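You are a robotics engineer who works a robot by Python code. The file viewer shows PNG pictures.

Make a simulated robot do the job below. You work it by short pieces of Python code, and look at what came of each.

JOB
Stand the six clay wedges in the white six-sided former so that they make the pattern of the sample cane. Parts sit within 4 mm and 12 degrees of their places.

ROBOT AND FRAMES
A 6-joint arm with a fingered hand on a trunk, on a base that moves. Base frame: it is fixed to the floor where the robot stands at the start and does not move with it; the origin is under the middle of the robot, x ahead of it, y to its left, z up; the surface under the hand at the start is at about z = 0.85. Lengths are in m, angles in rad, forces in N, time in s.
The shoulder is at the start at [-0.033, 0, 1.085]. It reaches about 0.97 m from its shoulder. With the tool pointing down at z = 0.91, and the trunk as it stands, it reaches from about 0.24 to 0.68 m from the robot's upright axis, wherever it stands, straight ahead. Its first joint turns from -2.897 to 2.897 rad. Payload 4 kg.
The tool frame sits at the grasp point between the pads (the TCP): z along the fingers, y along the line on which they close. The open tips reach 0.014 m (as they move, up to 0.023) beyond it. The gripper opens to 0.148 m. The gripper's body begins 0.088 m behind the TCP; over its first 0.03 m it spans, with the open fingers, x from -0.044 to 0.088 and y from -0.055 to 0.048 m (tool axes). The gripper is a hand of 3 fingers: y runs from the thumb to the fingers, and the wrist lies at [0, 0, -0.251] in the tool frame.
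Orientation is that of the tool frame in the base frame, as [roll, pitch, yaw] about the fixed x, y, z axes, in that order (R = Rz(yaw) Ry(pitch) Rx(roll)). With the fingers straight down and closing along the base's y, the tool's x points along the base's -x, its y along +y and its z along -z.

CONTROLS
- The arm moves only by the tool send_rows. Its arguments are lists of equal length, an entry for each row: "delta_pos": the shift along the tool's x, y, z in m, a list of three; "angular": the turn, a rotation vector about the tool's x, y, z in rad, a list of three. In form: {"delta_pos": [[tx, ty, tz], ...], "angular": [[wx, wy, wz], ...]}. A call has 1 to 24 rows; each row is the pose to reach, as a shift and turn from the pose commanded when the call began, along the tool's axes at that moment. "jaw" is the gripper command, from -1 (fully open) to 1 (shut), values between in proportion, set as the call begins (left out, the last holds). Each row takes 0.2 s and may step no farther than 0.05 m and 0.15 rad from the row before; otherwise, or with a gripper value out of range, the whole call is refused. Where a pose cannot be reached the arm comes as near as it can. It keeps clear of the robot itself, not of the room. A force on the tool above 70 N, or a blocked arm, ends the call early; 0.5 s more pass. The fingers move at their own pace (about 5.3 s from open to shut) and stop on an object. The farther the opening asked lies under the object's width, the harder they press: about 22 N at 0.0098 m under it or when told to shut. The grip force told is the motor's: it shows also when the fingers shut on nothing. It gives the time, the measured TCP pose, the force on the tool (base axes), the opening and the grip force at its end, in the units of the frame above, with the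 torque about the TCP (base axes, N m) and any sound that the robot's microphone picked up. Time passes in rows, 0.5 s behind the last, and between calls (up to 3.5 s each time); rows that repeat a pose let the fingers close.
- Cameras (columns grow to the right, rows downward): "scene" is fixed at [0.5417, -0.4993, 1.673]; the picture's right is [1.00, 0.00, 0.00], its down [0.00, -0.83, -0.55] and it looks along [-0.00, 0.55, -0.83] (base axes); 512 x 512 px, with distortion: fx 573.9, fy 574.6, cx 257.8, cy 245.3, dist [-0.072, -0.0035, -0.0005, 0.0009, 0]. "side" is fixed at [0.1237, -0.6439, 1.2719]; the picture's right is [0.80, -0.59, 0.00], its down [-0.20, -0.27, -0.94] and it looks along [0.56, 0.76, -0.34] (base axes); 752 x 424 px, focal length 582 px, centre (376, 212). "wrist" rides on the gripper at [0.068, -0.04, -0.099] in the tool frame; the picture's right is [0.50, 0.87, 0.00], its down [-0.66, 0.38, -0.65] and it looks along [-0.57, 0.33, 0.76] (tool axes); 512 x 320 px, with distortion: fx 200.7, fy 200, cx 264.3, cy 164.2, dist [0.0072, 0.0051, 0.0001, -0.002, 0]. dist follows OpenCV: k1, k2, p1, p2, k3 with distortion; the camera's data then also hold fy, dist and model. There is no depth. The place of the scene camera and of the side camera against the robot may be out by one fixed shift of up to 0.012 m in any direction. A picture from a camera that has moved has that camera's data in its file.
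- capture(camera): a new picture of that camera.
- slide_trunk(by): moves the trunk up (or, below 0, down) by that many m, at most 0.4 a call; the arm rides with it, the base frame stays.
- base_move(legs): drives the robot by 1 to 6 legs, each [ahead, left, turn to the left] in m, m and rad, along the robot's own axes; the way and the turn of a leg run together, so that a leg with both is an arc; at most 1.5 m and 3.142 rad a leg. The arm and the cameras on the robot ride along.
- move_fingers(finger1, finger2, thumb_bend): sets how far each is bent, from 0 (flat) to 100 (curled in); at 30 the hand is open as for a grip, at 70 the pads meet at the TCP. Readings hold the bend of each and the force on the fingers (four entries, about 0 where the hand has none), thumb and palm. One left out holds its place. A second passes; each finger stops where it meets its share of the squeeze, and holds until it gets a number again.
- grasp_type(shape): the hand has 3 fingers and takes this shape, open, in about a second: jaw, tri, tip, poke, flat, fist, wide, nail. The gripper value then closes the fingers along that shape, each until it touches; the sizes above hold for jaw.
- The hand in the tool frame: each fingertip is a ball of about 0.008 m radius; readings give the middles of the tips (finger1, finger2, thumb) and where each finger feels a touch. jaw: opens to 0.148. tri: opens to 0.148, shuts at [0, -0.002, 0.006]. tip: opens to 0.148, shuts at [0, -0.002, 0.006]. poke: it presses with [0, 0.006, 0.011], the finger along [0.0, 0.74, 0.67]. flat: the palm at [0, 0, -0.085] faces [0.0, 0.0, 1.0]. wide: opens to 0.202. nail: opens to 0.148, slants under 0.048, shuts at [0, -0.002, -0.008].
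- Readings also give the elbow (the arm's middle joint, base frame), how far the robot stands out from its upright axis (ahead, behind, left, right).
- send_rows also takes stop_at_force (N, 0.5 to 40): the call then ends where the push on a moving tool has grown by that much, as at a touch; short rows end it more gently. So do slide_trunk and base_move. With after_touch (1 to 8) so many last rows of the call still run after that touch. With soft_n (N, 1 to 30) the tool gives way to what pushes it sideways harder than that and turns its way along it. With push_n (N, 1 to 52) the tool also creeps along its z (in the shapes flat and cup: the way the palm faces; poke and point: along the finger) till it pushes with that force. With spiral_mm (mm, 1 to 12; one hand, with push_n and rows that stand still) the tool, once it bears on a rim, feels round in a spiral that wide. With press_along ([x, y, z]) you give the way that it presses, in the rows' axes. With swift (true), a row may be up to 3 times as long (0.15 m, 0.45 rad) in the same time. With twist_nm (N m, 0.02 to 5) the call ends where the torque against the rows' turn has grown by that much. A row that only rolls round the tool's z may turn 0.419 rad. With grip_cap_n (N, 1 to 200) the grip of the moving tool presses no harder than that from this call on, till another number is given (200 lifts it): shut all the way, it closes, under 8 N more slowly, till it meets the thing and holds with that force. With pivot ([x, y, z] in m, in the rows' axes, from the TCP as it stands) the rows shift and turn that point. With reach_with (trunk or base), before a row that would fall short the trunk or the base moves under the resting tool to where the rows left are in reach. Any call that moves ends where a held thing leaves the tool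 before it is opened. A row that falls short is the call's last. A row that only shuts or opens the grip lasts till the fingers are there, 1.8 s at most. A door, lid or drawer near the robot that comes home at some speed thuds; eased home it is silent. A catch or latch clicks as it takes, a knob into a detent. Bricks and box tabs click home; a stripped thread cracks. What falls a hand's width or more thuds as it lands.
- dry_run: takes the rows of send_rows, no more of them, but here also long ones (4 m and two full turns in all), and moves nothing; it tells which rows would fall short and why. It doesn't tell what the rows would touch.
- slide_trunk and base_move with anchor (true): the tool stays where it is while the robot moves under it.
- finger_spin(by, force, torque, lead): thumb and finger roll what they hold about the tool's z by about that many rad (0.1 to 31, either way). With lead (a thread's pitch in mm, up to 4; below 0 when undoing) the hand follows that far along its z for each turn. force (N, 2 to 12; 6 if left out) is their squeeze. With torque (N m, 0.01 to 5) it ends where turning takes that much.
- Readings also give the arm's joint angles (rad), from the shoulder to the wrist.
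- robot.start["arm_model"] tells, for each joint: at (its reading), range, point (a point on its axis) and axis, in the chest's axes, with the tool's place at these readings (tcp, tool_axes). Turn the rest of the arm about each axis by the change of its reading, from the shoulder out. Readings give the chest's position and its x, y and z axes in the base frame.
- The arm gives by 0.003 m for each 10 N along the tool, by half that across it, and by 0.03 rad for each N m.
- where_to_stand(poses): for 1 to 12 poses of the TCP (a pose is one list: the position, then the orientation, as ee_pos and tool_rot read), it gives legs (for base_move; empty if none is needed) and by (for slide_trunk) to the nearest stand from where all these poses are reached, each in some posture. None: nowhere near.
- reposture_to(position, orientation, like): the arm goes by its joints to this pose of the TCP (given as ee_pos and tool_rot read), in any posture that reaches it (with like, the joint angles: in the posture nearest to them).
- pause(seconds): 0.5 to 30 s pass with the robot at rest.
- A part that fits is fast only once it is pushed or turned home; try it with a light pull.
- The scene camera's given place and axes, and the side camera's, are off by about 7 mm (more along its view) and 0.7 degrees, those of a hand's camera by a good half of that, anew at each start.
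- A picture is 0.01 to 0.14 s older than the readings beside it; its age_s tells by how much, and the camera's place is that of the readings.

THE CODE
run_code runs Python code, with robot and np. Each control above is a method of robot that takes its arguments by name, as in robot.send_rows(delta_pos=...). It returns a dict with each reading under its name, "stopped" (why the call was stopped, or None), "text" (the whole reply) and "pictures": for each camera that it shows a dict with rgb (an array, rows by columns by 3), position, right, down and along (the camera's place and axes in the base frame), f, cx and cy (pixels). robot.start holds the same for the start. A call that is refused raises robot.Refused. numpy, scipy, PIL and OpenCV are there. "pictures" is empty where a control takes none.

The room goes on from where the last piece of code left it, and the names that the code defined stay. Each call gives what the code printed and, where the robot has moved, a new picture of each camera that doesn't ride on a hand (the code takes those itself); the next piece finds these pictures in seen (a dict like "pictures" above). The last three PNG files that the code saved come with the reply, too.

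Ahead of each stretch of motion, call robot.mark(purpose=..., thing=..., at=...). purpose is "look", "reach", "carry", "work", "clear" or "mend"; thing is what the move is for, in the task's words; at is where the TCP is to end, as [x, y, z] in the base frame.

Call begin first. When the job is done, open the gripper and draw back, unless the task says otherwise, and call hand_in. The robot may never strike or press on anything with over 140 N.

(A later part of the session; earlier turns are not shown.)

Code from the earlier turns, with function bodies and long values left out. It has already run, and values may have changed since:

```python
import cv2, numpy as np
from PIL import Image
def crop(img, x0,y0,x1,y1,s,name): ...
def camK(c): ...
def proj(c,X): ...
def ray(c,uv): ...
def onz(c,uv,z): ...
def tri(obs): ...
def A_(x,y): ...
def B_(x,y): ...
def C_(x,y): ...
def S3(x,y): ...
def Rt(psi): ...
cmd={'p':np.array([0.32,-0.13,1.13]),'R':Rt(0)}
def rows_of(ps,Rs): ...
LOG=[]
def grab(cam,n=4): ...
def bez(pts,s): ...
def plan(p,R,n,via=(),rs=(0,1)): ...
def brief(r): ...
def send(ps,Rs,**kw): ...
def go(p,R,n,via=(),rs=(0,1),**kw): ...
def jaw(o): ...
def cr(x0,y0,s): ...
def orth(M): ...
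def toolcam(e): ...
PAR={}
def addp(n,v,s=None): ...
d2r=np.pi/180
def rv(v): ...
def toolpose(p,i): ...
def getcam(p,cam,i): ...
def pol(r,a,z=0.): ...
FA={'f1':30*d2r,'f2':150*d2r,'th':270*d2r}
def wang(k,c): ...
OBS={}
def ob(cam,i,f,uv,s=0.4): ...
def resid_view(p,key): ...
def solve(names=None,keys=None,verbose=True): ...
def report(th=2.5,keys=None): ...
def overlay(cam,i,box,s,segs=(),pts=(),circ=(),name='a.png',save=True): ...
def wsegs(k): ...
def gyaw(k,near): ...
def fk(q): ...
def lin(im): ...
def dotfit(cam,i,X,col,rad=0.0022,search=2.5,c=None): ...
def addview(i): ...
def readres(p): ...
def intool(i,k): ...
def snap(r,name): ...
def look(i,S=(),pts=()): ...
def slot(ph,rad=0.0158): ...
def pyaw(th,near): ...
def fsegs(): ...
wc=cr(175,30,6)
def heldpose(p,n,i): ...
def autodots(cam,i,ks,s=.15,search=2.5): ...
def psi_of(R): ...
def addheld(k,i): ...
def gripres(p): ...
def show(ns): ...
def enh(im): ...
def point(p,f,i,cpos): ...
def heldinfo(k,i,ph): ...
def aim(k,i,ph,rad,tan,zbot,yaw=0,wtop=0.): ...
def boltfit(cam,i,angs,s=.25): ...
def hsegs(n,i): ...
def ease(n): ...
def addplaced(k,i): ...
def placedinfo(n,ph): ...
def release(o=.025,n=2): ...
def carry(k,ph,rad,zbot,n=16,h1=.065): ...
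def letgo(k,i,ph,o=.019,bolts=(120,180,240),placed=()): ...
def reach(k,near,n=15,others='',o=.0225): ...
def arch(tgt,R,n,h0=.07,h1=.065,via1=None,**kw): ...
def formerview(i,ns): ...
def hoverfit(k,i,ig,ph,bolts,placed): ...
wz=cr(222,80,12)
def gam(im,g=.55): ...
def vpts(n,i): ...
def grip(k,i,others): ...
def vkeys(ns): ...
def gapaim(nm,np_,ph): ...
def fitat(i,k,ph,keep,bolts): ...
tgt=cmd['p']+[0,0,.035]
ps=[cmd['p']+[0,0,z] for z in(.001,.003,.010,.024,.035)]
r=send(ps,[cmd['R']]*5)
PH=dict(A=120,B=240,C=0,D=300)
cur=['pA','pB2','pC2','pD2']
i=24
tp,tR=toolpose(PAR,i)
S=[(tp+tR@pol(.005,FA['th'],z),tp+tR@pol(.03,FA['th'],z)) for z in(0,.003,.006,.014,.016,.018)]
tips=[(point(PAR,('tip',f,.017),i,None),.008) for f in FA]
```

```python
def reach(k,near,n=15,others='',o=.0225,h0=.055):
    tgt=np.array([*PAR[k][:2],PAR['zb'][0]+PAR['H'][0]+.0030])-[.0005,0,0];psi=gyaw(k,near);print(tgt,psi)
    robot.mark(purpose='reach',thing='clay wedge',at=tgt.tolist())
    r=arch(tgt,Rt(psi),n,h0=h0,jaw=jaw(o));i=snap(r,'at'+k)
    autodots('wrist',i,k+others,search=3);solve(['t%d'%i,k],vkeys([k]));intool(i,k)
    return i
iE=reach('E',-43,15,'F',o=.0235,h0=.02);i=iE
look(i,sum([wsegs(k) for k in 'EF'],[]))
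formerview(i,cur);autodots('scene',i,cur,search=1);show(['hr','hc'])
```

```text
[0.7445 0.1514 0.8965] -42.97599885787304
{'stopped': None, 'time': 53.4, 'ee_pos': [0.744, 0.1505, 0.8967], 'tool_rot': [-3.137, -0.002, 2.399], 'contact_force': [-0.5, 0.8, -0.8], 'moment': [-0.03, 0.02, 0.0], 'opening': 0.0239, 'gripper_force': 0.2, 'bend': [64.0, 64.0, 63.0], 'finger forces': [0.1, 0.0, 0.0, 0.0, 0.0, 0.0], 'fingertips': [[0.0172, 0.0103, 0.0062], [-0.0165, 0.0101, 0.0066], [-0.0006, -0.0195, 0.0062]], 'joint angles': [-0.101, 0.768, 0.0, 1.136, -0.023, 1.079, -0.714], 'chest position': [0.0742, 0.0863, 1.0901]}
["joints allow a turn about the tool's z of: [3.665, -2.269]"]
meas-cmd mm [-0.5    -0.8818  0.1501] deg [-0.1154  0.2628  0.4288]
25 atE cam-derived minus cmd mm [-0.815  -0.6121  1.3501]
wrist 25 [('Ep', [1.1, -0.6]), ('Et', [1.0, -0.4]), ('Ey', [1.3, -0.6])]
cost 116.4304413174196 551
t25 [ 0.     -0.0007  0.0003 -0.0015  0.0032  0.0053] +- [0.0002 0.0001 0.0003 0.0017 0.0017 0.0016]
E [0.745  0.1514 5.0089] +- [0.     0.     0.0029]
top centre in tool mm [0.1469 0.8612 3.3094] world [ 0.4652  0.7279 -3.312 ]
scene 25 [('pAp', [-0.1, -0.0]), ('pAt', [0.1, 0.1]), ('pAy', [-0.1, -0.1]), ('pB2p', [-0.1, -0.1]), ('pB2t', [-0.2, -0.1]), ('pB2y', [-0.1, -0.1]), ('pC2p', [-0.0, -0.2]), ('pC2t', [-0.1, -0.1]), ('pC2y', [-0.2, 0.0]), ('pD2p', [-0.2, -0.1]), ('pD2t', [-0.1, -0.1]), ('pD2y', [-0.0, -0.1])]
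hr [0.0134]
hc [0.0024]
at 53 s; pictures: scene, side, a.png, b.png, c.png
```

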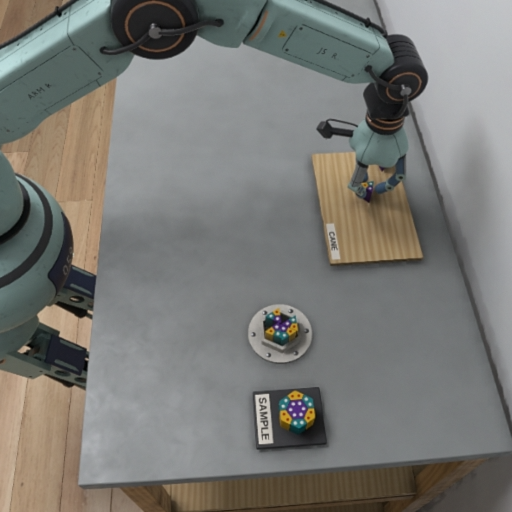

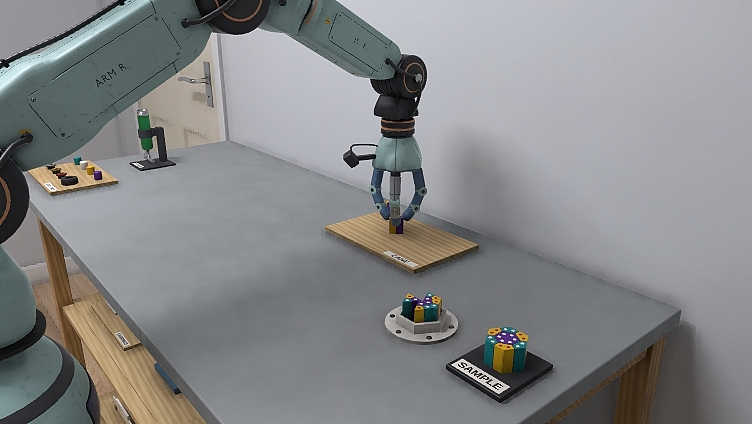

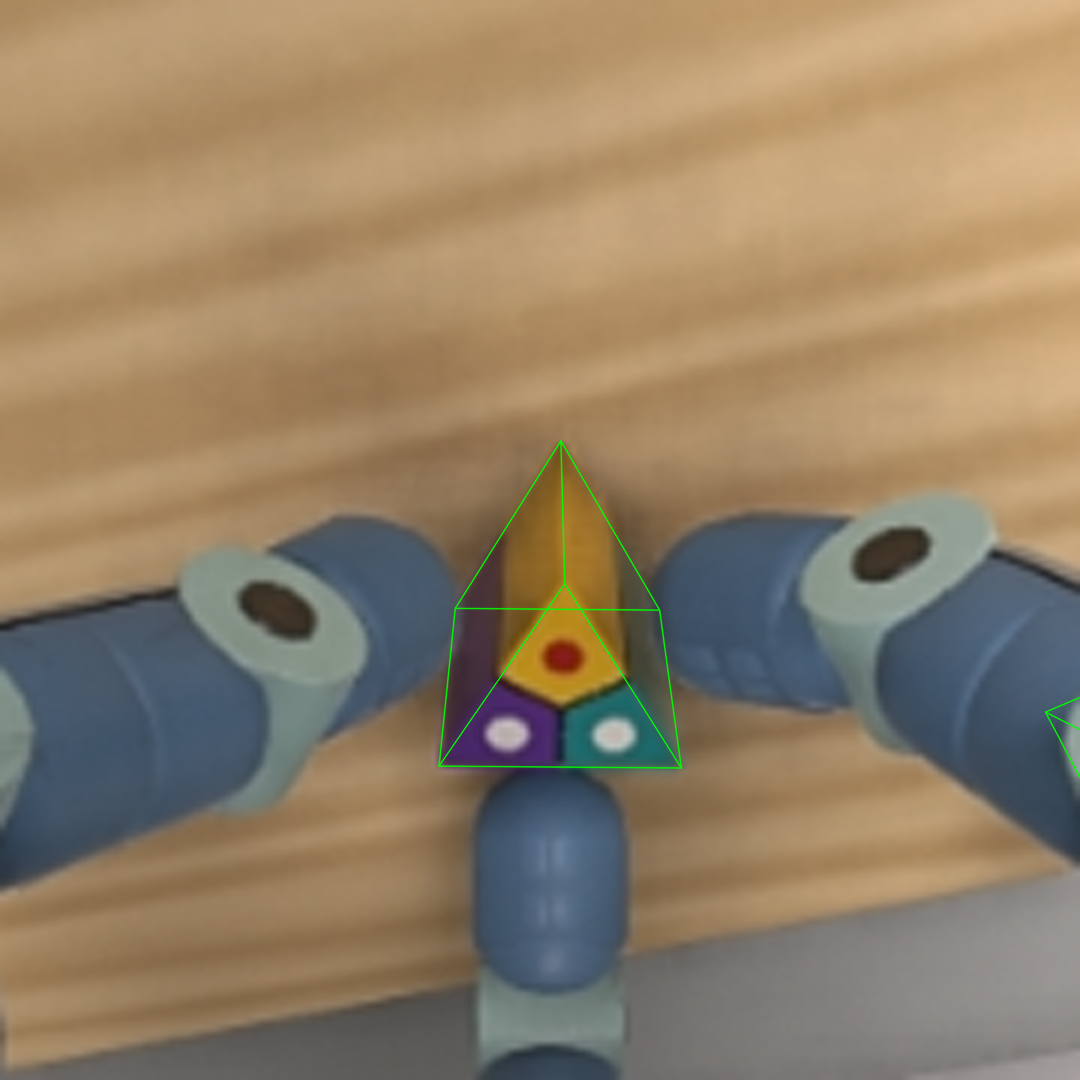

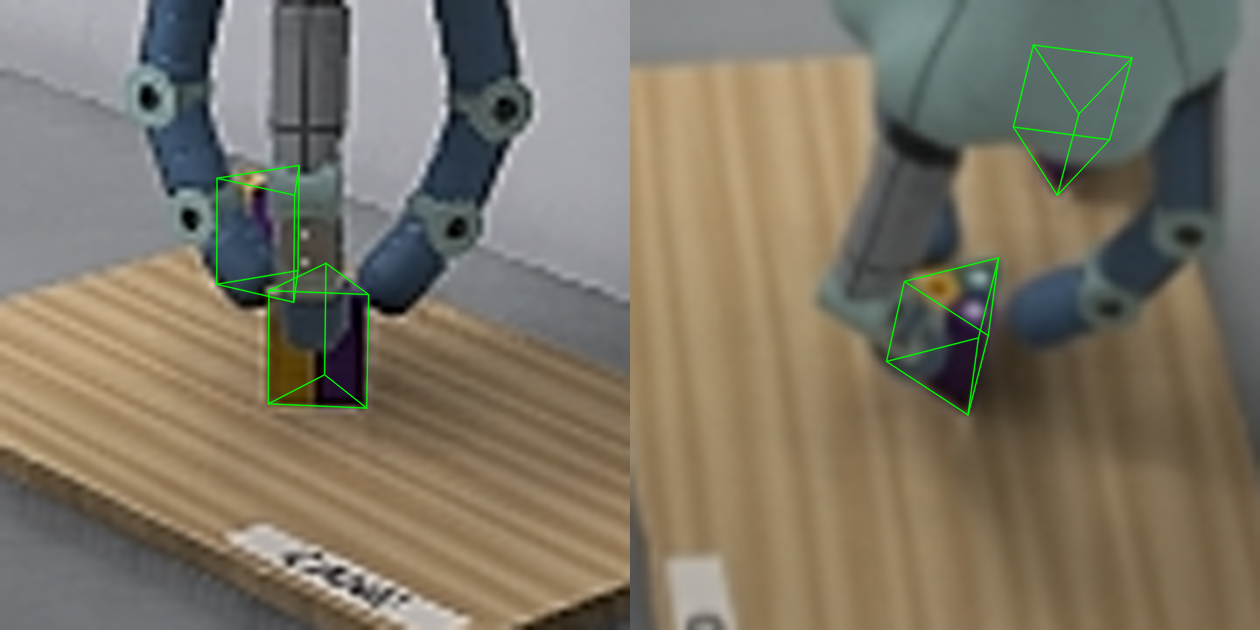

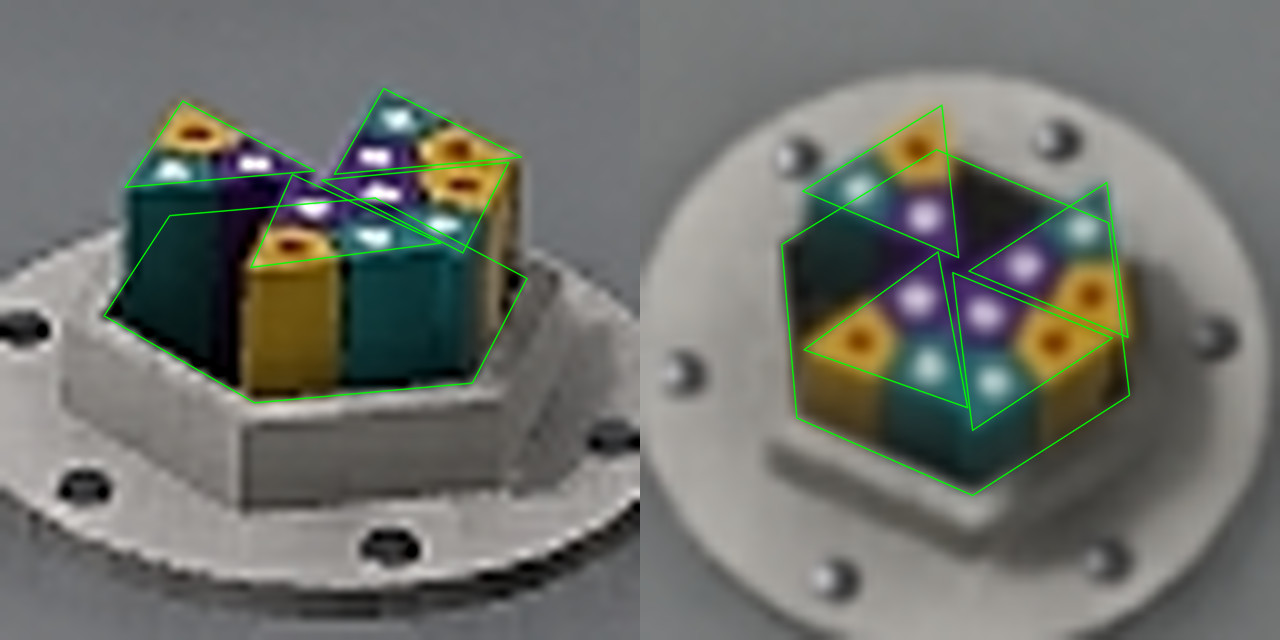

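```python
def grip(k,i,others):
    d=intool(i,k);tgt=cmd['p']+.75*np.array([d[0],d[1],d[2]+.0032]);tp,tR=toolpose(PAR,i)
    dy=gyaw(k,np.degrees(psi_of(tR)))-np.degrees(psi_of(tR));R=rv([0,0,dy*d2r*.8])@cmd['R'];print('dyaw',dy)
    r=send([tgt]*4,[R]*4,jaw=1,grip_cap_n=4);j=snap(r,'grip'+k);addheld(k,j)
    addp('t%d'%j,PAR['t%d'%i]*.7,[.0004]*3+[.003]*3)
    autodots('wrist',j,['h'+k]+list(others));solve(['t%d'%j,'h'+k],[('wrist',j)])
    ff=r['finger forces'];assert .010<r['opening']<.016 and min(ff[0],ff[1],ff[4])>2
    return j
def carry(k,ph,rad,tan,zbot,n=16,h1=.075):
    c,th=slot(ph,rad);q=PAR['h'+k];psi=(th-np.degrees(q[3])+180)%360-180
    tgt=c+pol(tan,(th-90)*d2r)+[0,0,PAR['zp'][0]+zbot+PAR['H'][0]+q[2]];print(tgt,psi)
    robot.mark(purpose='carry',thing='clay wedge',at=(slot(ph,.016)[0]+[0,0,.905]).tolist())
    r=arch(tgt,Rt(psi),n,h0=.075,h1=h1);return snap(r,'over'+k)
ig=grip('E',iE,'')
i=carry('E',180,.025,-.0015,.019,n=17)
hoverfit('E',i,ig,180,[180,240,300],cur)
```

```text
top centre in tool mm [0.1469 0.8612 3.3094] world [ 0.4652  0.7279 -3.312 ]
dyaw -0.340887638567267
{'stopped': None, 'time': 54.5, 'ee_pos': [0.7454, 0.151, 0.8969], 'tool_rot': [-3.137, 0.002, 2.389], 'contact_force': [0.0, 0.8, 0.8], 'moment': [0.01, 0.03, -0.04], 'opening': 0.0131, 'gripper_force': 4.2, 'bend': [67.0, 67.0, 66.0], 'finger forces': [3.8, 4.2, 0.0, 0.0, 3.8, 0.0], 'fingertips': [[0.0119, 0.0061, 0.0055], [-0.0117, 0.006, 0.0061], [0.0, -0.0132, 0.0067]], 'joint angles': [-0.103, 0.768, 0.0, 1.136, -0.023, 1.079, -0.703], 'chest position': [0.0742, 0.0863, 1.0901]}
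['mean force: [-0.18, -0.03, 0.5]', 'touch: [[0.0067, 0.0027, 0.0064], [-0.0077, 0.0027, 0.0056], [0.0007, -0.0082, 0.005]]', "joints allow a turn about the tool's z of: [3.665, -2.269]"]
meas-cmd mm [ 0.5511 -0.9277  0.4341] deg [-0.2703  0.0965  0.1281]
26 gripE cam-derived minus cmd mm [0.0522 0.2738 0.9341]
wrist 26 [('hEp', [-0.6, -0.4]), ('hEt', [-0.5, -0.1]), ('hEy', [-0.8, -0.4])]
cost 56.39490422543597 173
t26 [ 0.0002 -0.0006  0.0002 -0.0036  0.0018  0.0027] +- [0.0003 0.0003 0.0003 0.0017 0.0017 0.0017]
hE [-0.0001 -0.0004  0.0031  5.7678  0.0079  0.0004] +- [0.0002 0.0001 0.0003 0.01   0.0109 0.0105]
[ 0.5548 -0.1138  0.9096] 33.002190201903375
{'stopped': None, 'time': 58.8, 'ee_pos': [0.5571, -0.1147, 0.9108], 'tool_rot': [3.139, 0.004, -2.567], 'contact_force': [-1.5, -0.6, -0.4], 'moment': [0.01, -0.01, -0.01], 'opening': 0.0128, 'gripper_force': 3.5, 'bend': [67.0, 67.0, 66.0], 'finger forces': [3.6, 3.6, 0.1, 0.0, 3.2, 0.1], 'fingertips': [[0.0117, 0.007, 0.0058], [-0.0118, 0.0069, 0.0055], [-0.0002, -0.0139, 0.005]], 'joint angles': [0.438, 0.403, 0.0, 1.827, 0.101, 0.766, -2.648], 'chest position': [0.0743, 0.0862, 1.0901]}
['touch: [[0.0071, 0.0041, 0.006], [-0.0063, 0.0037, 0.0062], [-0.0004, -0.008, 0.0049]]', "joints allow a turn about the tool's z of: [5.585, -0.349]"]
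meas-cmd mm [ 2.3476 -0.8672  1.2486] deg [ 0.2493 -0.1115 -0.0802]
27 overE cam-derived minus cmd mm [ 0.2083 -0.4112  1.2486]
bolts 27 [(180, [0.8, -0.3]), (240, [1.7, 0.2]), (300, [2.4, 0.2])]
wrist 27 [('hEp', [0.3, 0.1]), ('hEt', [0.3, 0.2]), ('hEy', [0.4, 0.1]), ('pD2t', [3.2, 0.7])]
cost 75.78062938058191 187
t27 [ 0.001  -0.001   0.0005  0.0032 -0.0011 -0.0023] +- [0.0002 0.0002 0.0003 0.0016 0.0016 0.0015]
hE [-0.0001 -0.0001  0.0031  5.7647  0.0021 -0.0006] +- [0.0001 0.0001 0.0002 0.0093 0.0106 0.0104]
held top (rad,tan,z) mm [23.85 -0.39 51.65] bottom [23.83 -0.56 19.55] yaw err -0.3
at 59 s; pictures: scene, side, a.png, b.png, c.png
```

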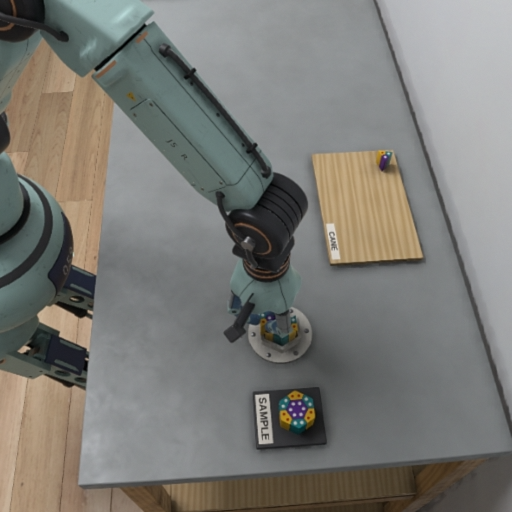

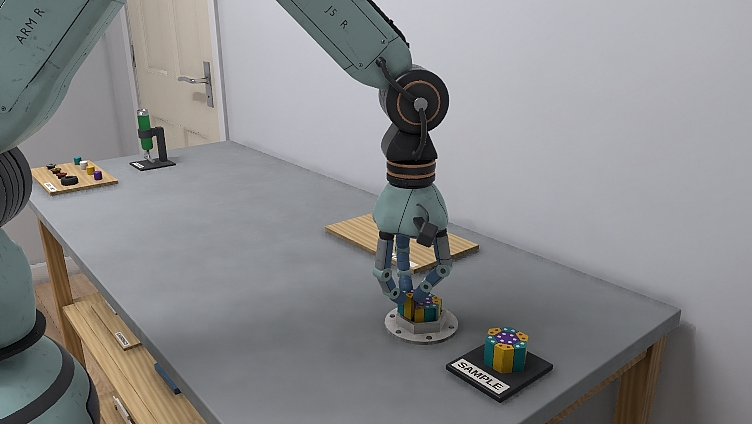

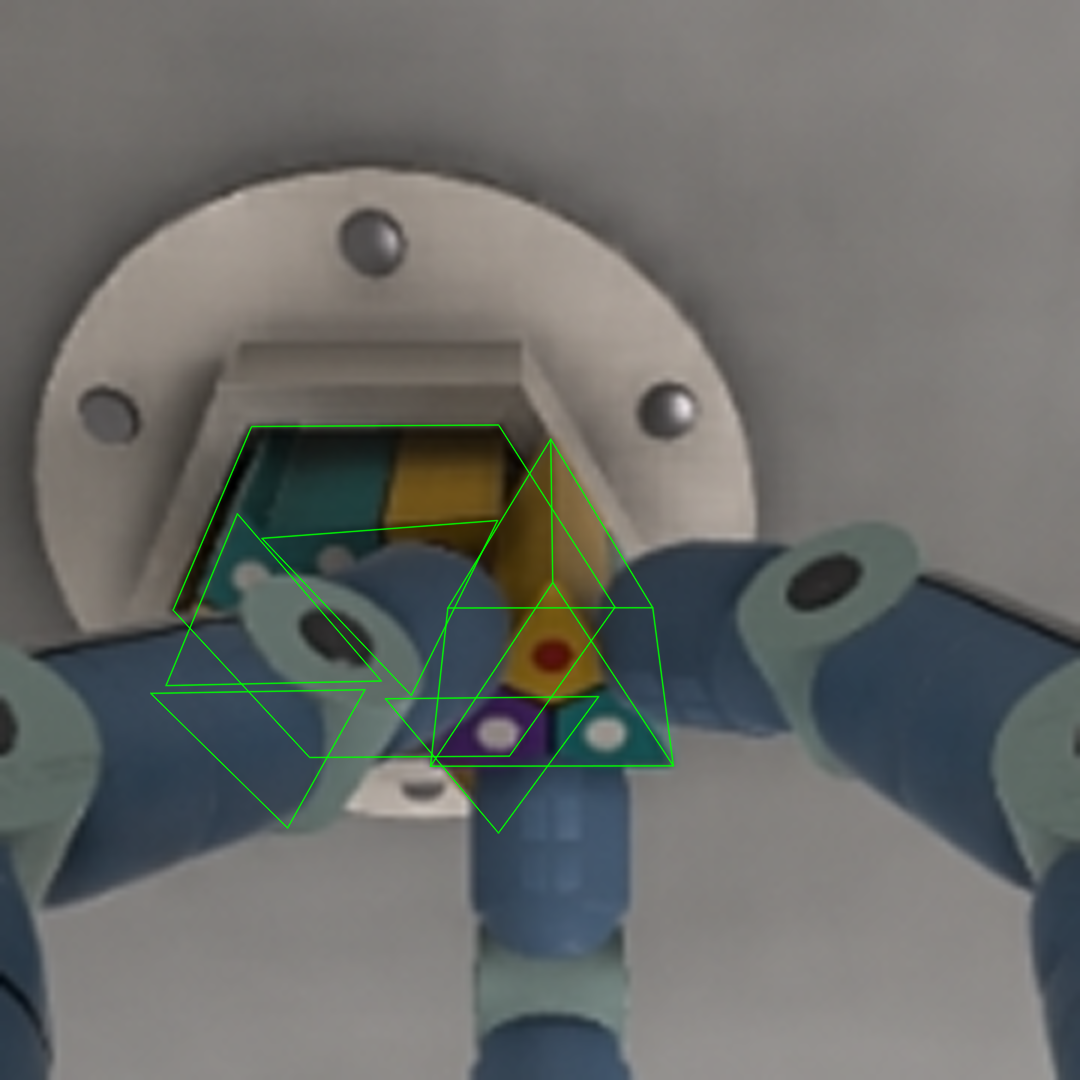

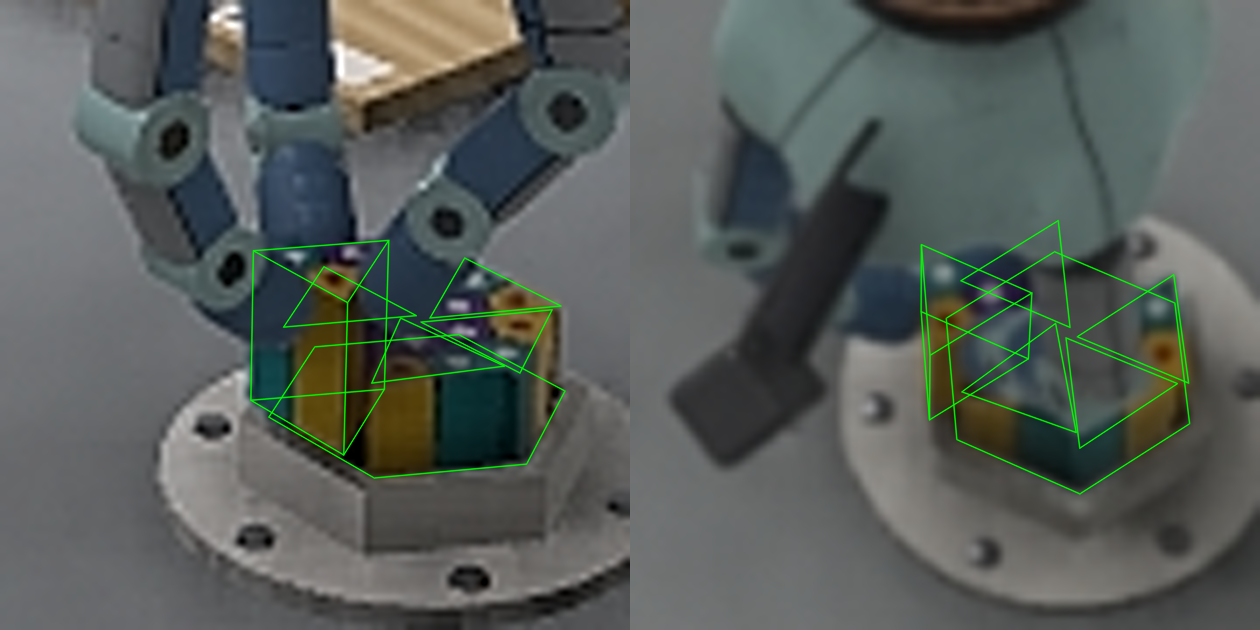

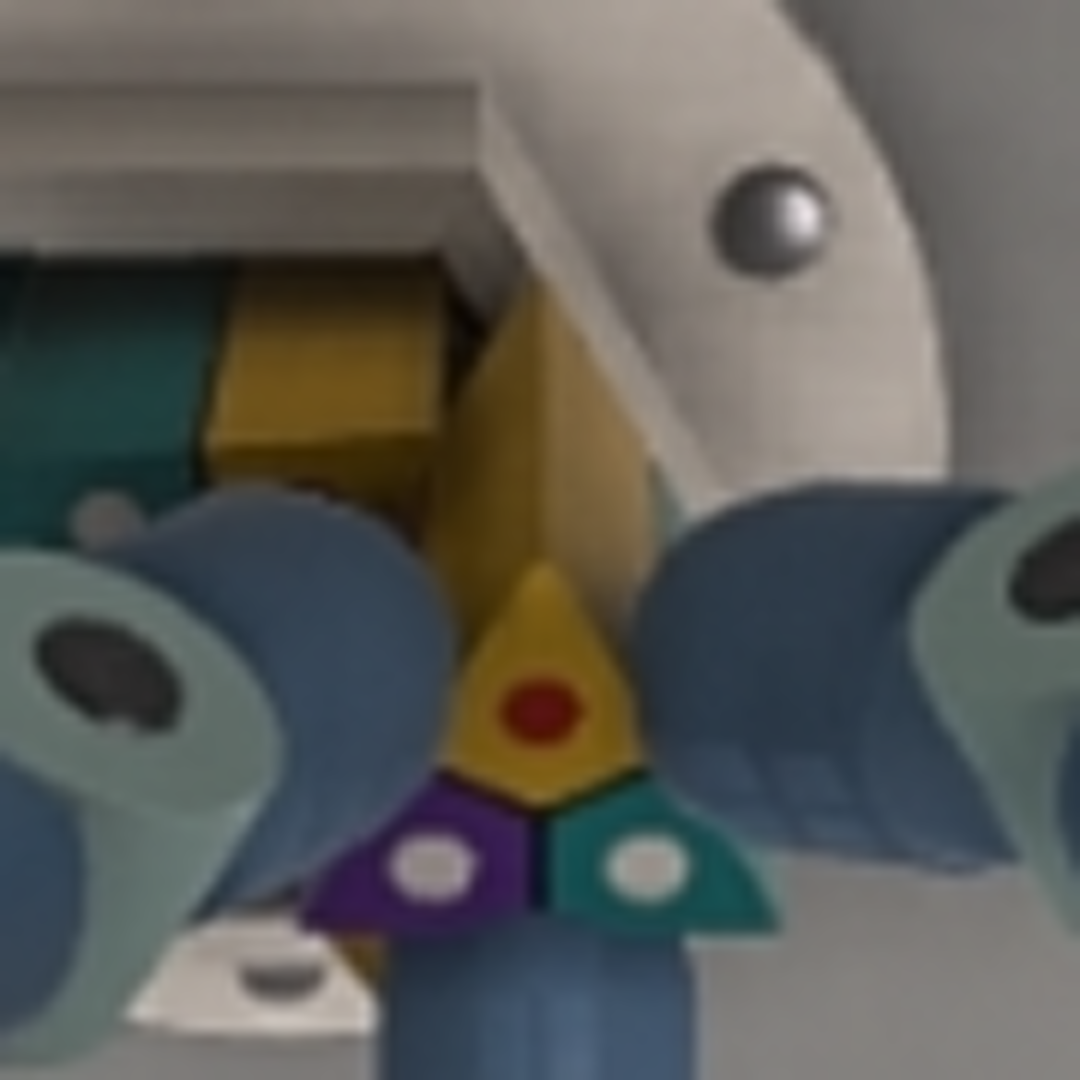

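```python
o=OBS[('wrist',27)];o.pop(('pdot','pD2','t'))
for a,q in {300:(110,415),240:(372,242),180:(668,410)}.items(): ob('wrist',27,('bolt',a),wc(*q),.2)
ob('wrist',27,('hbot','hE','y'),wz(539,271),.3)
solve(['t27','hE'],[('wrist',27)]);report(keys=[('wrist',27)])
def bolttrack(i,j,angs,s=.2):
    # carry hand-picked bolt centres from view i to view j by warping the plate's plane
    ci,cj=getcam(PAR,'wrist',i),getcam(PAR,'wrist',j);out=[]
    for a in angs:
        X=point(PAR,('bolt',a),i,None);X=onz(ci,OBS[('wrist',i)][('bolt',a)][0],X[2])
        def patch(c,k,n):
            g=np.arange(-n,n+1)*.0001;xx,yy=np.meshgrid(g,g);uv=proj(c,X+np.stack([xx,yy,0*xx],-1).reshape(-1,3)).reshape(2*n+1,2*n+1,2).astype(np.float32)
            return cv2.remap(LOG[k]['wrist']['img'].mean(2).astype(np.float32),uv[...,0],uv[...,1],cv2.INTER_CUBIC)
        m=cv2.matchTemplate(patch(cj,j,80),patch(ci,i,52),cv2.TM_CCOEFF_NORMED);_,v,_,l=cv2.minMaxLoc(m);d=(np.array(l)-28)*.0001
        out.append((a,round(v,2),(d*1000).round(1).tolist()))
        if v>.8: ob('wrist',j,('bolt',a),proj(cj,X+[*d,0])[0],s)
    print('bolts',out)
def fitat(i,i0,k,ph,keep,bolts):
    PAR['t%d'%i]=PAR['t%d'%(i-1)].copy()
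    bolttrack(i0,i,bolts);autodots('wrist',i,['h'+k,*{s[:-1] for s in keep}])
    for f in list(OBS[('wrist',i)]):
        if f[0]=='hdot' or (f[0]=='pdot' and f[1]+f[2] not in keep): OBS[('wrist',i)].pop(f)
    solve(['t%d'%i],[('wrist',i)]);return heldinfo(k,i,ph)
tgt,R=aim('E',27,180,.0160,.0004,.0152,wtop=.3)
v1,_=aim('E',27,180,.0235,-.0003,.0156,wtop=.3);v2,_=aim('E',27,180,.021,.0002,.0153,wtop=.3)
robot.mark(purpose='carry',thing='clay wedge',at=tgt.tolist())
r=go(tgt,R,8,via=[v1,v2],rs=(0,.4));i=snap(r,'inE')
fitat(i,27,'E',180,[],[180,240,300])
look(i,fsegs()[:6]+hsegs('hE',i)+sum([hsegs(n,i)[:3] for n in cur],[]));overlay('wrist',i,(202,80,302,170),11,name='c.png');
```

```text
cost 64.33056007038827 187
t27 [ 0.0013 -0.0006  0.0003  0.003  -0.0013 -0.0019] +- [0.0001 0.0001 0.0003 0.0016 0.0016 0.0015]
hE [-0.0001 -0.0001  0.0031  5.7645 -0.      0.0077] +- [0.0001 0.0001 0.0002 0.0093 0.007  0.0071]
('wrist', 27) rms 0.11 []
held top (rad,tan,z) mm [23.6  -0.75 51.47] bottom [23.77 -0.72 19.37] yaw err -0.29
held top (rad,tan,z) mm [23.6  -0.75 51.47] bottom [23.77 -0.72 19.37] yaw err -0.29
held top (rad,tan,z) mm [23.6  -0.75 51.47] bottom [23.77 -0.72 19.37] yaw err -0.29
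{'stopped': None, 'time': 60.5, 'ee_pos': [0.5626, -0.1156, 0.9073], 'tool_rot': [3.141, 0.001, -2.559], 'contact_force': [0.0, -0.3, -0.4], 'moment': [0.0, 0.0, 0.01], 'opening': 0.0129, 'gripper_force': 3.9, 'bend': [67.0, 67.0, 66.0], 'finger forces': [3.3, 3.7, 0.1, 0.1, 3.1, 0.0], 'fingertips': [[0.0117, 0.007, 0.0058], [-0.0124, 0.006, 0.0056], [0.0, -0.0138, 0.0061]], 'joint angles': [0.433, 0.424, 0.0, 1.803, 0.101, 0.768, -2.651], 'chest position': [0.0742, 0.0862, 1.0901]}
['touch: [[0.007, 0.0025, 0.0057], [-0.0075, 0.0037, 0.0067], [0.0001, -0.0092, 0.0055]]', "joints allow a turn about the tool's z of: [5.585, -0.349]"]
meas-cmd mm [ 0.0773 -1.1061  1.9139] deg [ 0.0599 -0.0292  0.0844]
28 inE cam-derived minus cmd mm [ 0.9745 -0.5684  1.2139]
bolts [(180, 0.99, [0.6, 0.4]), (240, 0.98, [0.4, 0.4]), (300, 0.97, [0.4, 0.1])]
wrist 28 [('hEp', [-0.9, -0.4]), ('hEt', [-0.9, 0.2]), ('hEy', [-0.6, -0.4])]
cost 64.77823447557823 179
t28 [ 0.0007 -0.0009  0.0005  0.0005 -0.0008  0.0009] +- [0.0001 0.0001 0.0003 0.0016 0.0016 0.0014]
held top (rad,tan,z) mm [16.5   0.61 47.5 ] bottom [16.68  0.72 15.4 ] yaw err 0.16
at 61 s; pictures: scene, side, a.png, b.png, c.png
```

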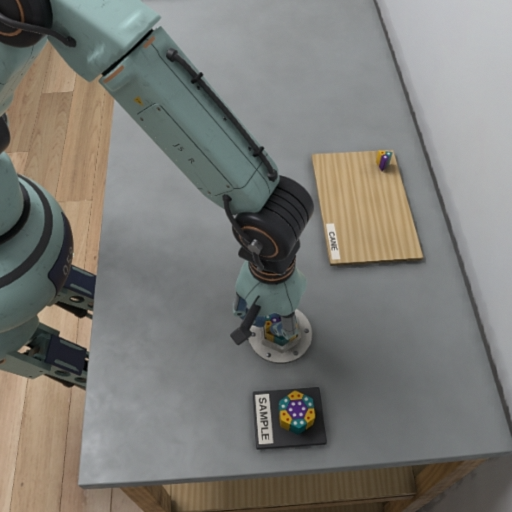

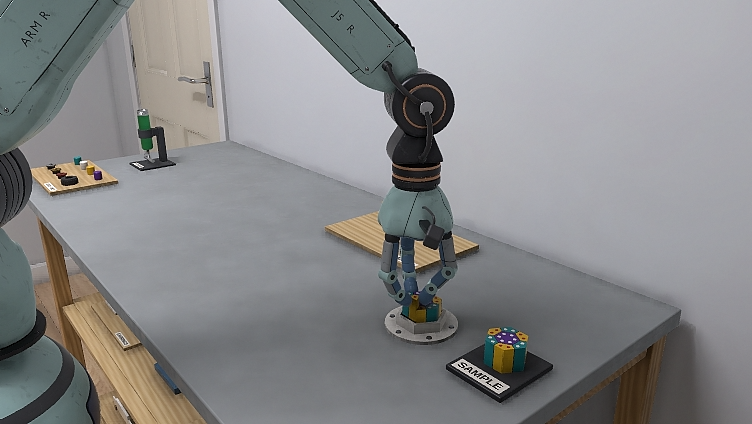

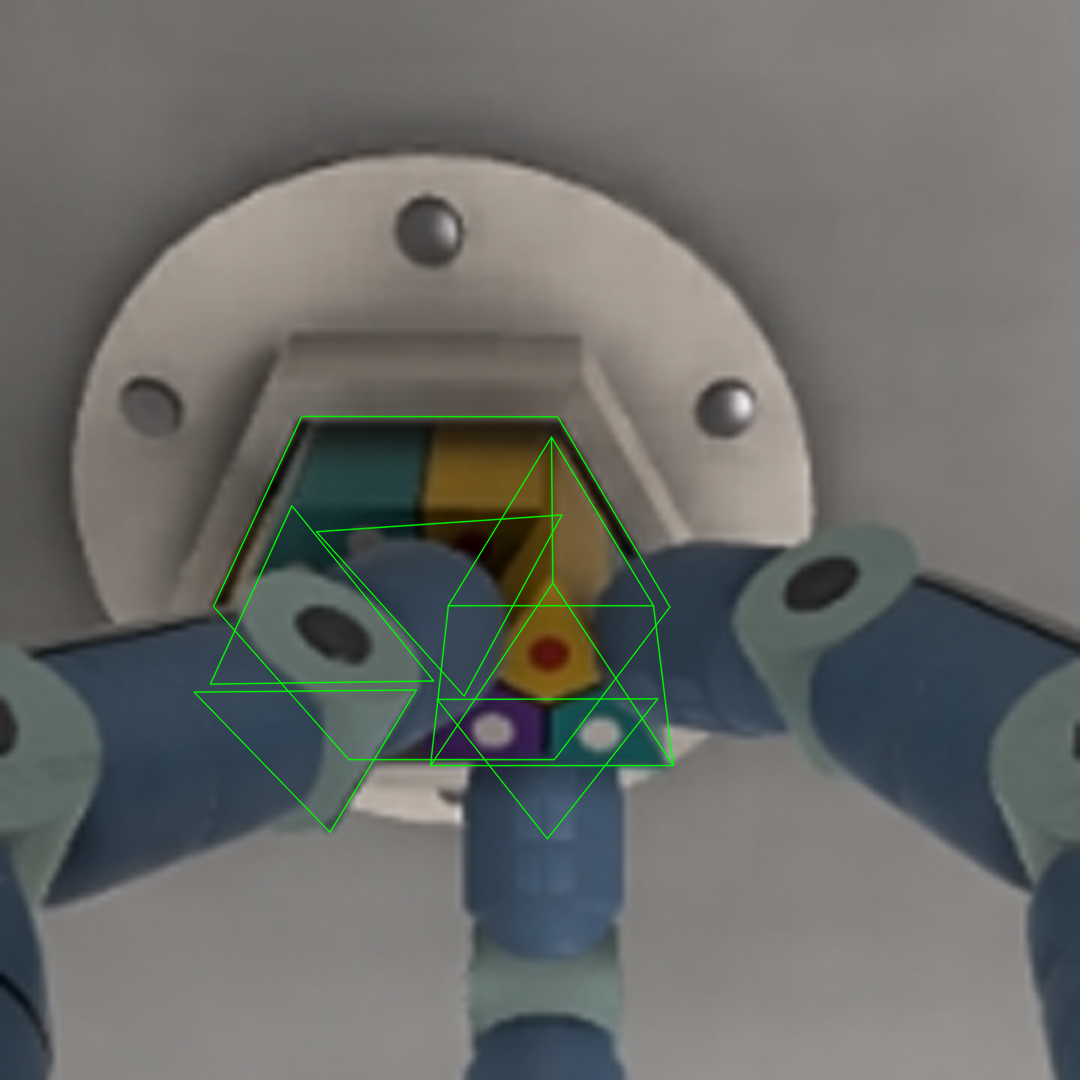

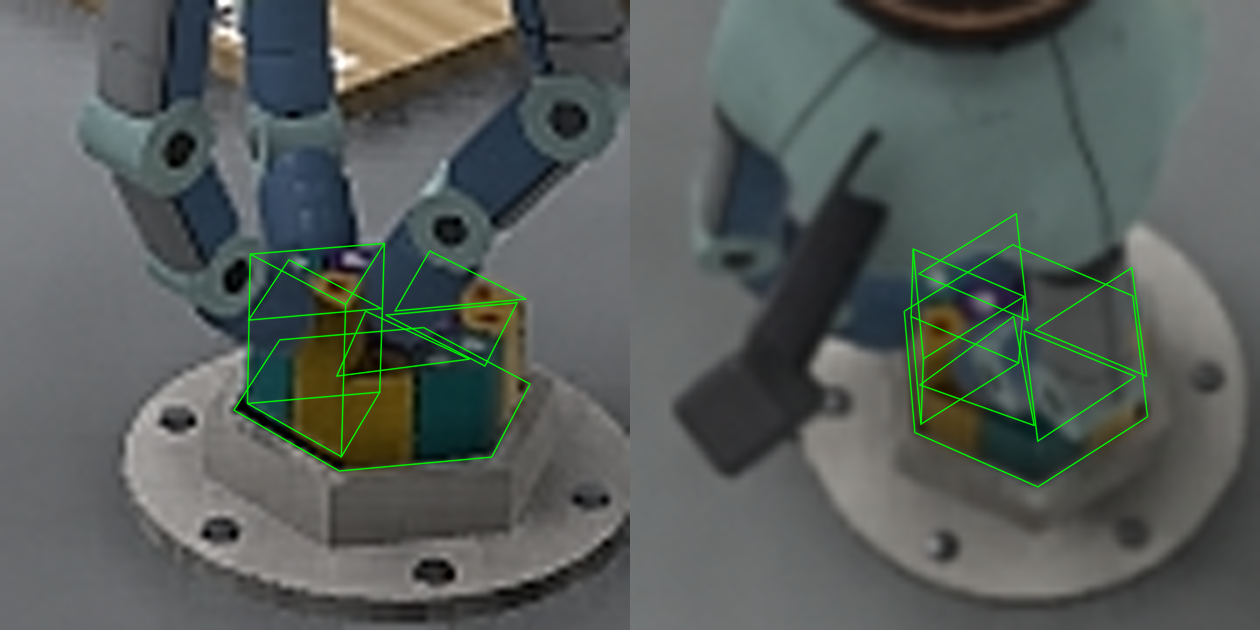

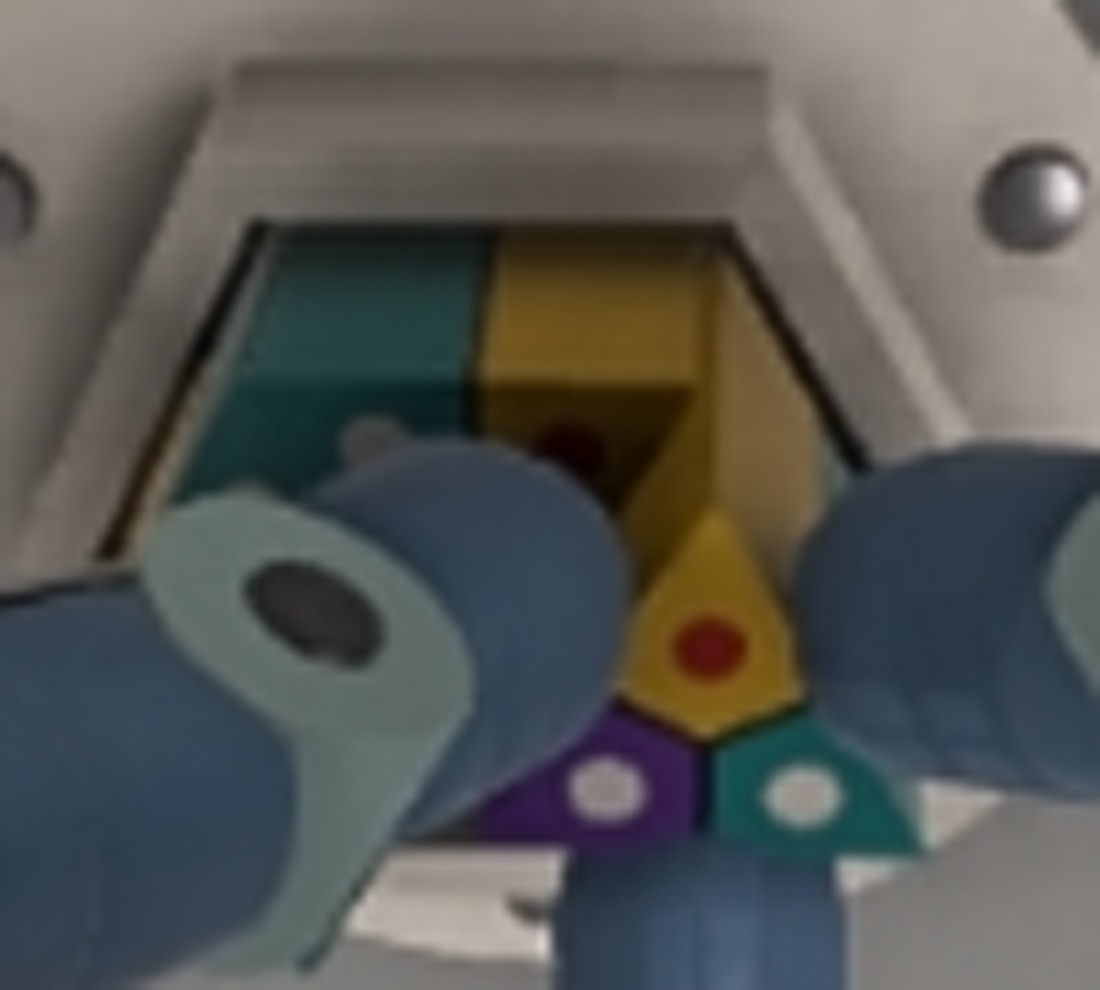

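```python
wq=cr(202,80,11)
addp('hE2',PAR['hE'],[.001,.001,.0002,.05,.02,.02]);addp('pB3',PAR['pB'],[.004,.004,.2])
autodots('wrist',28,['hE2'])
ob('wrist',28,('ptop','pB3','y'),wq(697,388),.4);ob('wrist',28,('ptop','pB3','t'),wq(246,380),.8)
ob('wrist',28,('pdot','pB3','y'),wq(570,455),.5);ob('wrist',28,('pdot','pB3','t'),wq(377,450),.5)
solve(['hE2','pB3'],[('wrist',28)]);placedinfo('pB3',240);heldinfo('E2',28,180)
g=lambda t,n,c:point(PAR,(t,n,c),28,None)
mid=[(g('ptop','pB3','y')+g('ptop','pB3','t'))/2-[0,0,z] for z in(0,.01,.02)]
pts=vpts('hE2',28)+mid+[g('ptop','pB3',c)-[0,0,z] for z in(0,.01,.02) for c in 'ty']
Image.fromarray(enh(gam(overlay('wrist',28,(212,90,296,165),14,pts=pts,save=False),.7))).save('a.png')
Image.fromarray(enh(gam(overlay('side',28,(395,280,450,335),18,pts=pts,save=False),.7))).save('b.png')
```

```text
wrist 28 [('hE2p', [-0.9, -0.4]), ('hE2t', [-0.9, 0.2]), ('hE2y', [-0.6, -0.4])]
cost 63.10459276511542 196
hE2 [-0.0002 -0.0007  0.0031  5.7405  0.0138  0.0014] +- [0.0001 0.0001 0.0002 0.0098 0.0153 0.0147]
pB3 [ 0.5729 -0.1281  1.0942] +- [0.0002 0.0002 0.0185]
pB3 rad,tan mm [15.83  0.18] yaw -0.78
held top (rad,tan,z) mm [16.14  1.   47.51] bottom [16.38  0.62 15.4 ] yaw err -1.21
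at 61 s; pictures: a.png, b.png
```

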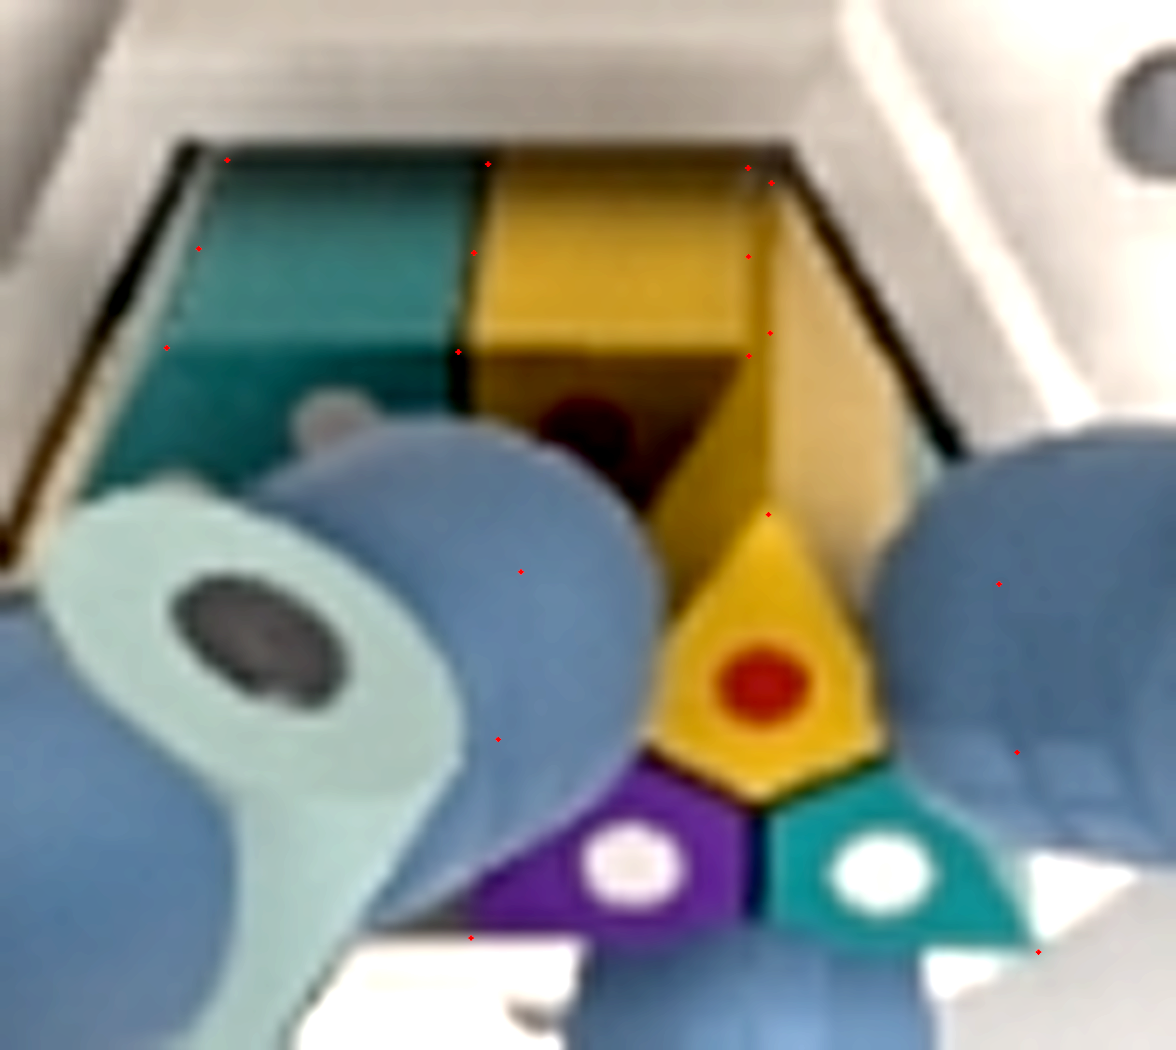

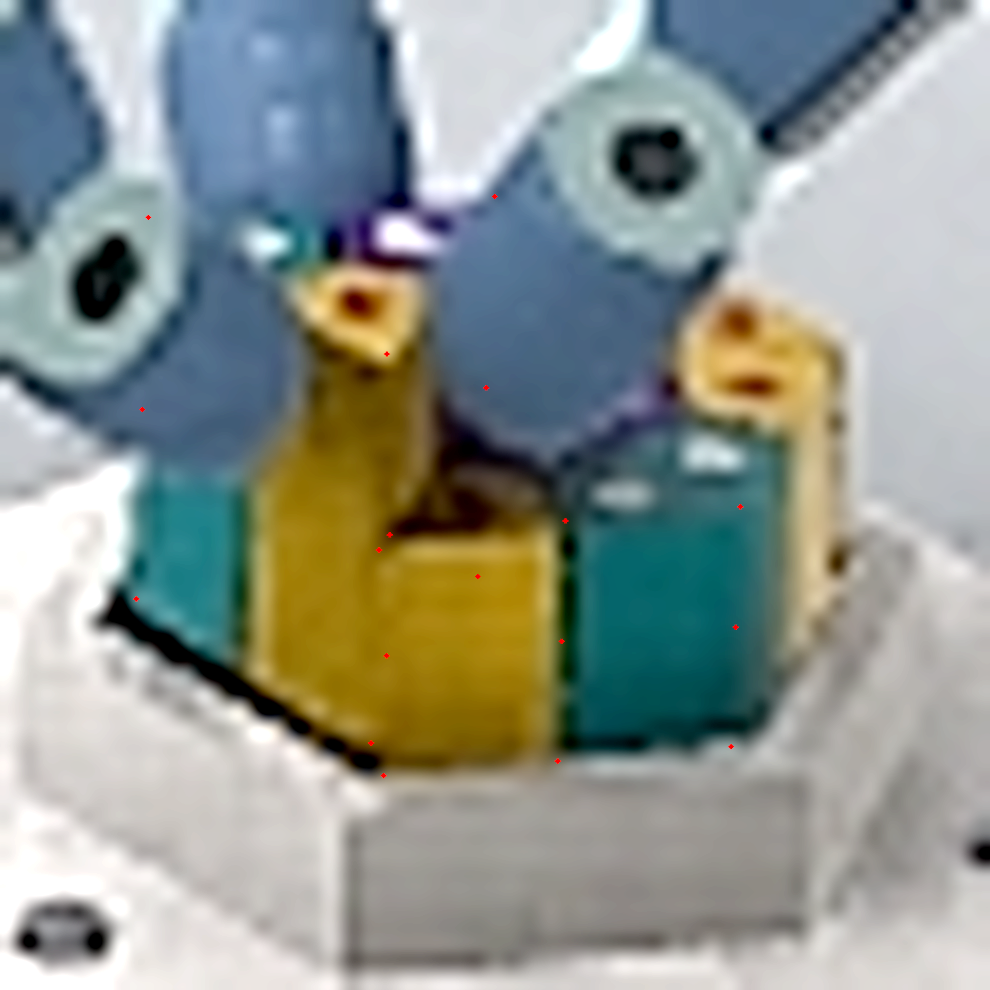

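```python
tgt=cmd['p']+rv([0,0,PAR['fo'][2]+np.pi])@[-.0005,-.0007,-.0005];R=rv([0,0,.6*d2r])@cmd['R']
r=send([tgt]*2,[R]*2);i=snap(r,'midE')
PAR['t%d'%i]=PAR['t28'].copy();bolttrack(27,i,[180,240,300])
addp('hE3',PAR['hE2'],[.001,.001,.0002,.05,.01,.01]);autodots('wrist',i,['hE3']);solve(['t%d'%i,'hE3'],[('wrist',i)]);t,b,y=heldinfo('E3',i,180)
cur=['pA','pB3','pC2','pD2']
if .0152<b[0]<.0167 and abs(b[1]+.0002)<.0008 and b[2]>.0142:
    i=letgo('E3',i,180,bolts=(180,240,300));cur.append('pE3')
look(i,fsegs()[:6]+sum([hsegs(n,i)[:3] for n in cur],[]))
```

```text
{'stopped': None, 'time': 61.0, 'ee_pos': [0.5639, -0.114, 0.906], 'tool_rot': [3.141, 0.001, -2.55], 'contact_force': [-0.5, -0.9, 0.2], 'moment': [-0.02, 0.03, 0.05], 'opening': 0.0129, 'gripper_force': 4.1, 'bend': [67.0, 67.0, 66.0], 'finger forces': [3.3, 3.7, 0.0, 0.0, 3.2, 0.1], 'fingertips': [[0.0117, 0.007, 0.0058], [-0.0124, 0.006, 0.0056], [0.0, -0.0138, 0.0061]], 'joint angles': [0.429, 0.426, 0.0, 1.803, 0.099, 0.766, -2.656], 'chest position': [0.0743, 0.0863, 1.0901]}
['touch: [[0.0076, 0.0031, 0.0061], [-0.007, 0.0033, 0.0055], [0.0, -0.0094, 0.006]]', "joints allow a turn about the tool's z of: [5.585, -0.349]"]
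meas-cmd mm [ 0.9206 -0.2351  1.1139] deg [ 0.0601 -0.0286  0.0001]
29 midE cam-derived minus cmd mm [0.172  0.6684 2.1139]
bolts [(180, 0.98, [-0.6, 0.1]), (240, 0.97, [-0.5, 0.0]), (300, 0.98, [-0.1, -0.1])]
wrist 29 [('hE3p', [-0.1, -0.0]), ('hE3t', [-0.1, 0.1]), ('hE3y', [-0.1, -0.1])]
cost 69.69652133148749 197
t29 [ 0.0012 -0.0007  0.      0.0005 -0.0007 -0.0002] +- [0.0001 0.0001 0.0003 0.0016 0.0016 0.0015]
hE3 [-0.0002 -0.0007  0.0031  5.7361  0.0167  0.0001] +- [0.0001 0.0001 0.0002 0.0092 0.0092 0.0091]
held top (rad,tan,z) mm [15.07  0.19 46.53] bottom [15.32 -0.28 14.43] yaw err -0.93
{'stopped': None, 'time': 62.2, 'ee_pos': [0.5637, -0.1141, 0.9062], 'tool_rot': [3.141, 0.001, -2.55], 'contact_force': [-0.5, -0.7, 0.4], 'moment': [0.0, -0.01, 0.01], 'opening': 0.0182, 'gripper_force': 0.0, 'bend': [65.0, 65.0, 65.0], 'finger forces': [0.0, 0.0, 0.0, 0.1, 0.0, 0.0], 'fingertips': [[0.0152, 0.0072, 0.0067], [-0.0148, 0.0076, 0.0064], [-0.0001, -0.0176, 0.0062]], 'joint angles': [0.429, 0.426, 0.0, 1.803, 0.099, 0.766, -2.656], 'chest position': [0.0742, 0.0863, 1.0901]}
['mean force: [0.09, -0.2, -0.03]', "joints allow a turn about the tool's z of: [5.585, -0.349]"]
meas-cmd mm [ 0.7206 -0.3351  1.3139] deg [ 0.0601 -0.0286  0.0001]
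30 relE3 cam-derived minus cmd mm [-0.028   0.5684  2.2139]
bolts 30 [(180, [-1.1, 0.3]), (240, [-0.4, 0.3]), (300, [0.4, 0.5])]
wrist 30 [('pE3p', [-1.6, -1.2]), ('pE3t', [-1.0, -1.5]), ('pE3y', [-1.3, -1.6])]
cost 73.66381073186304 200
t30 [ 0.0006 -0.0008  0.0005 -0.     -0.0004 -0.0002] +- [0.0002 0.0002 0.0003 0.0016 0.0016 0.0015]
pE3 [ 0.5643 -0.1157  0.0563] +- [0.0002 0.0002 0.0108]
pE3 rad,tan mm [15.63  0.95] yaw -0.25
at 62 s; pictures: scene, side, a.png, b.png
```

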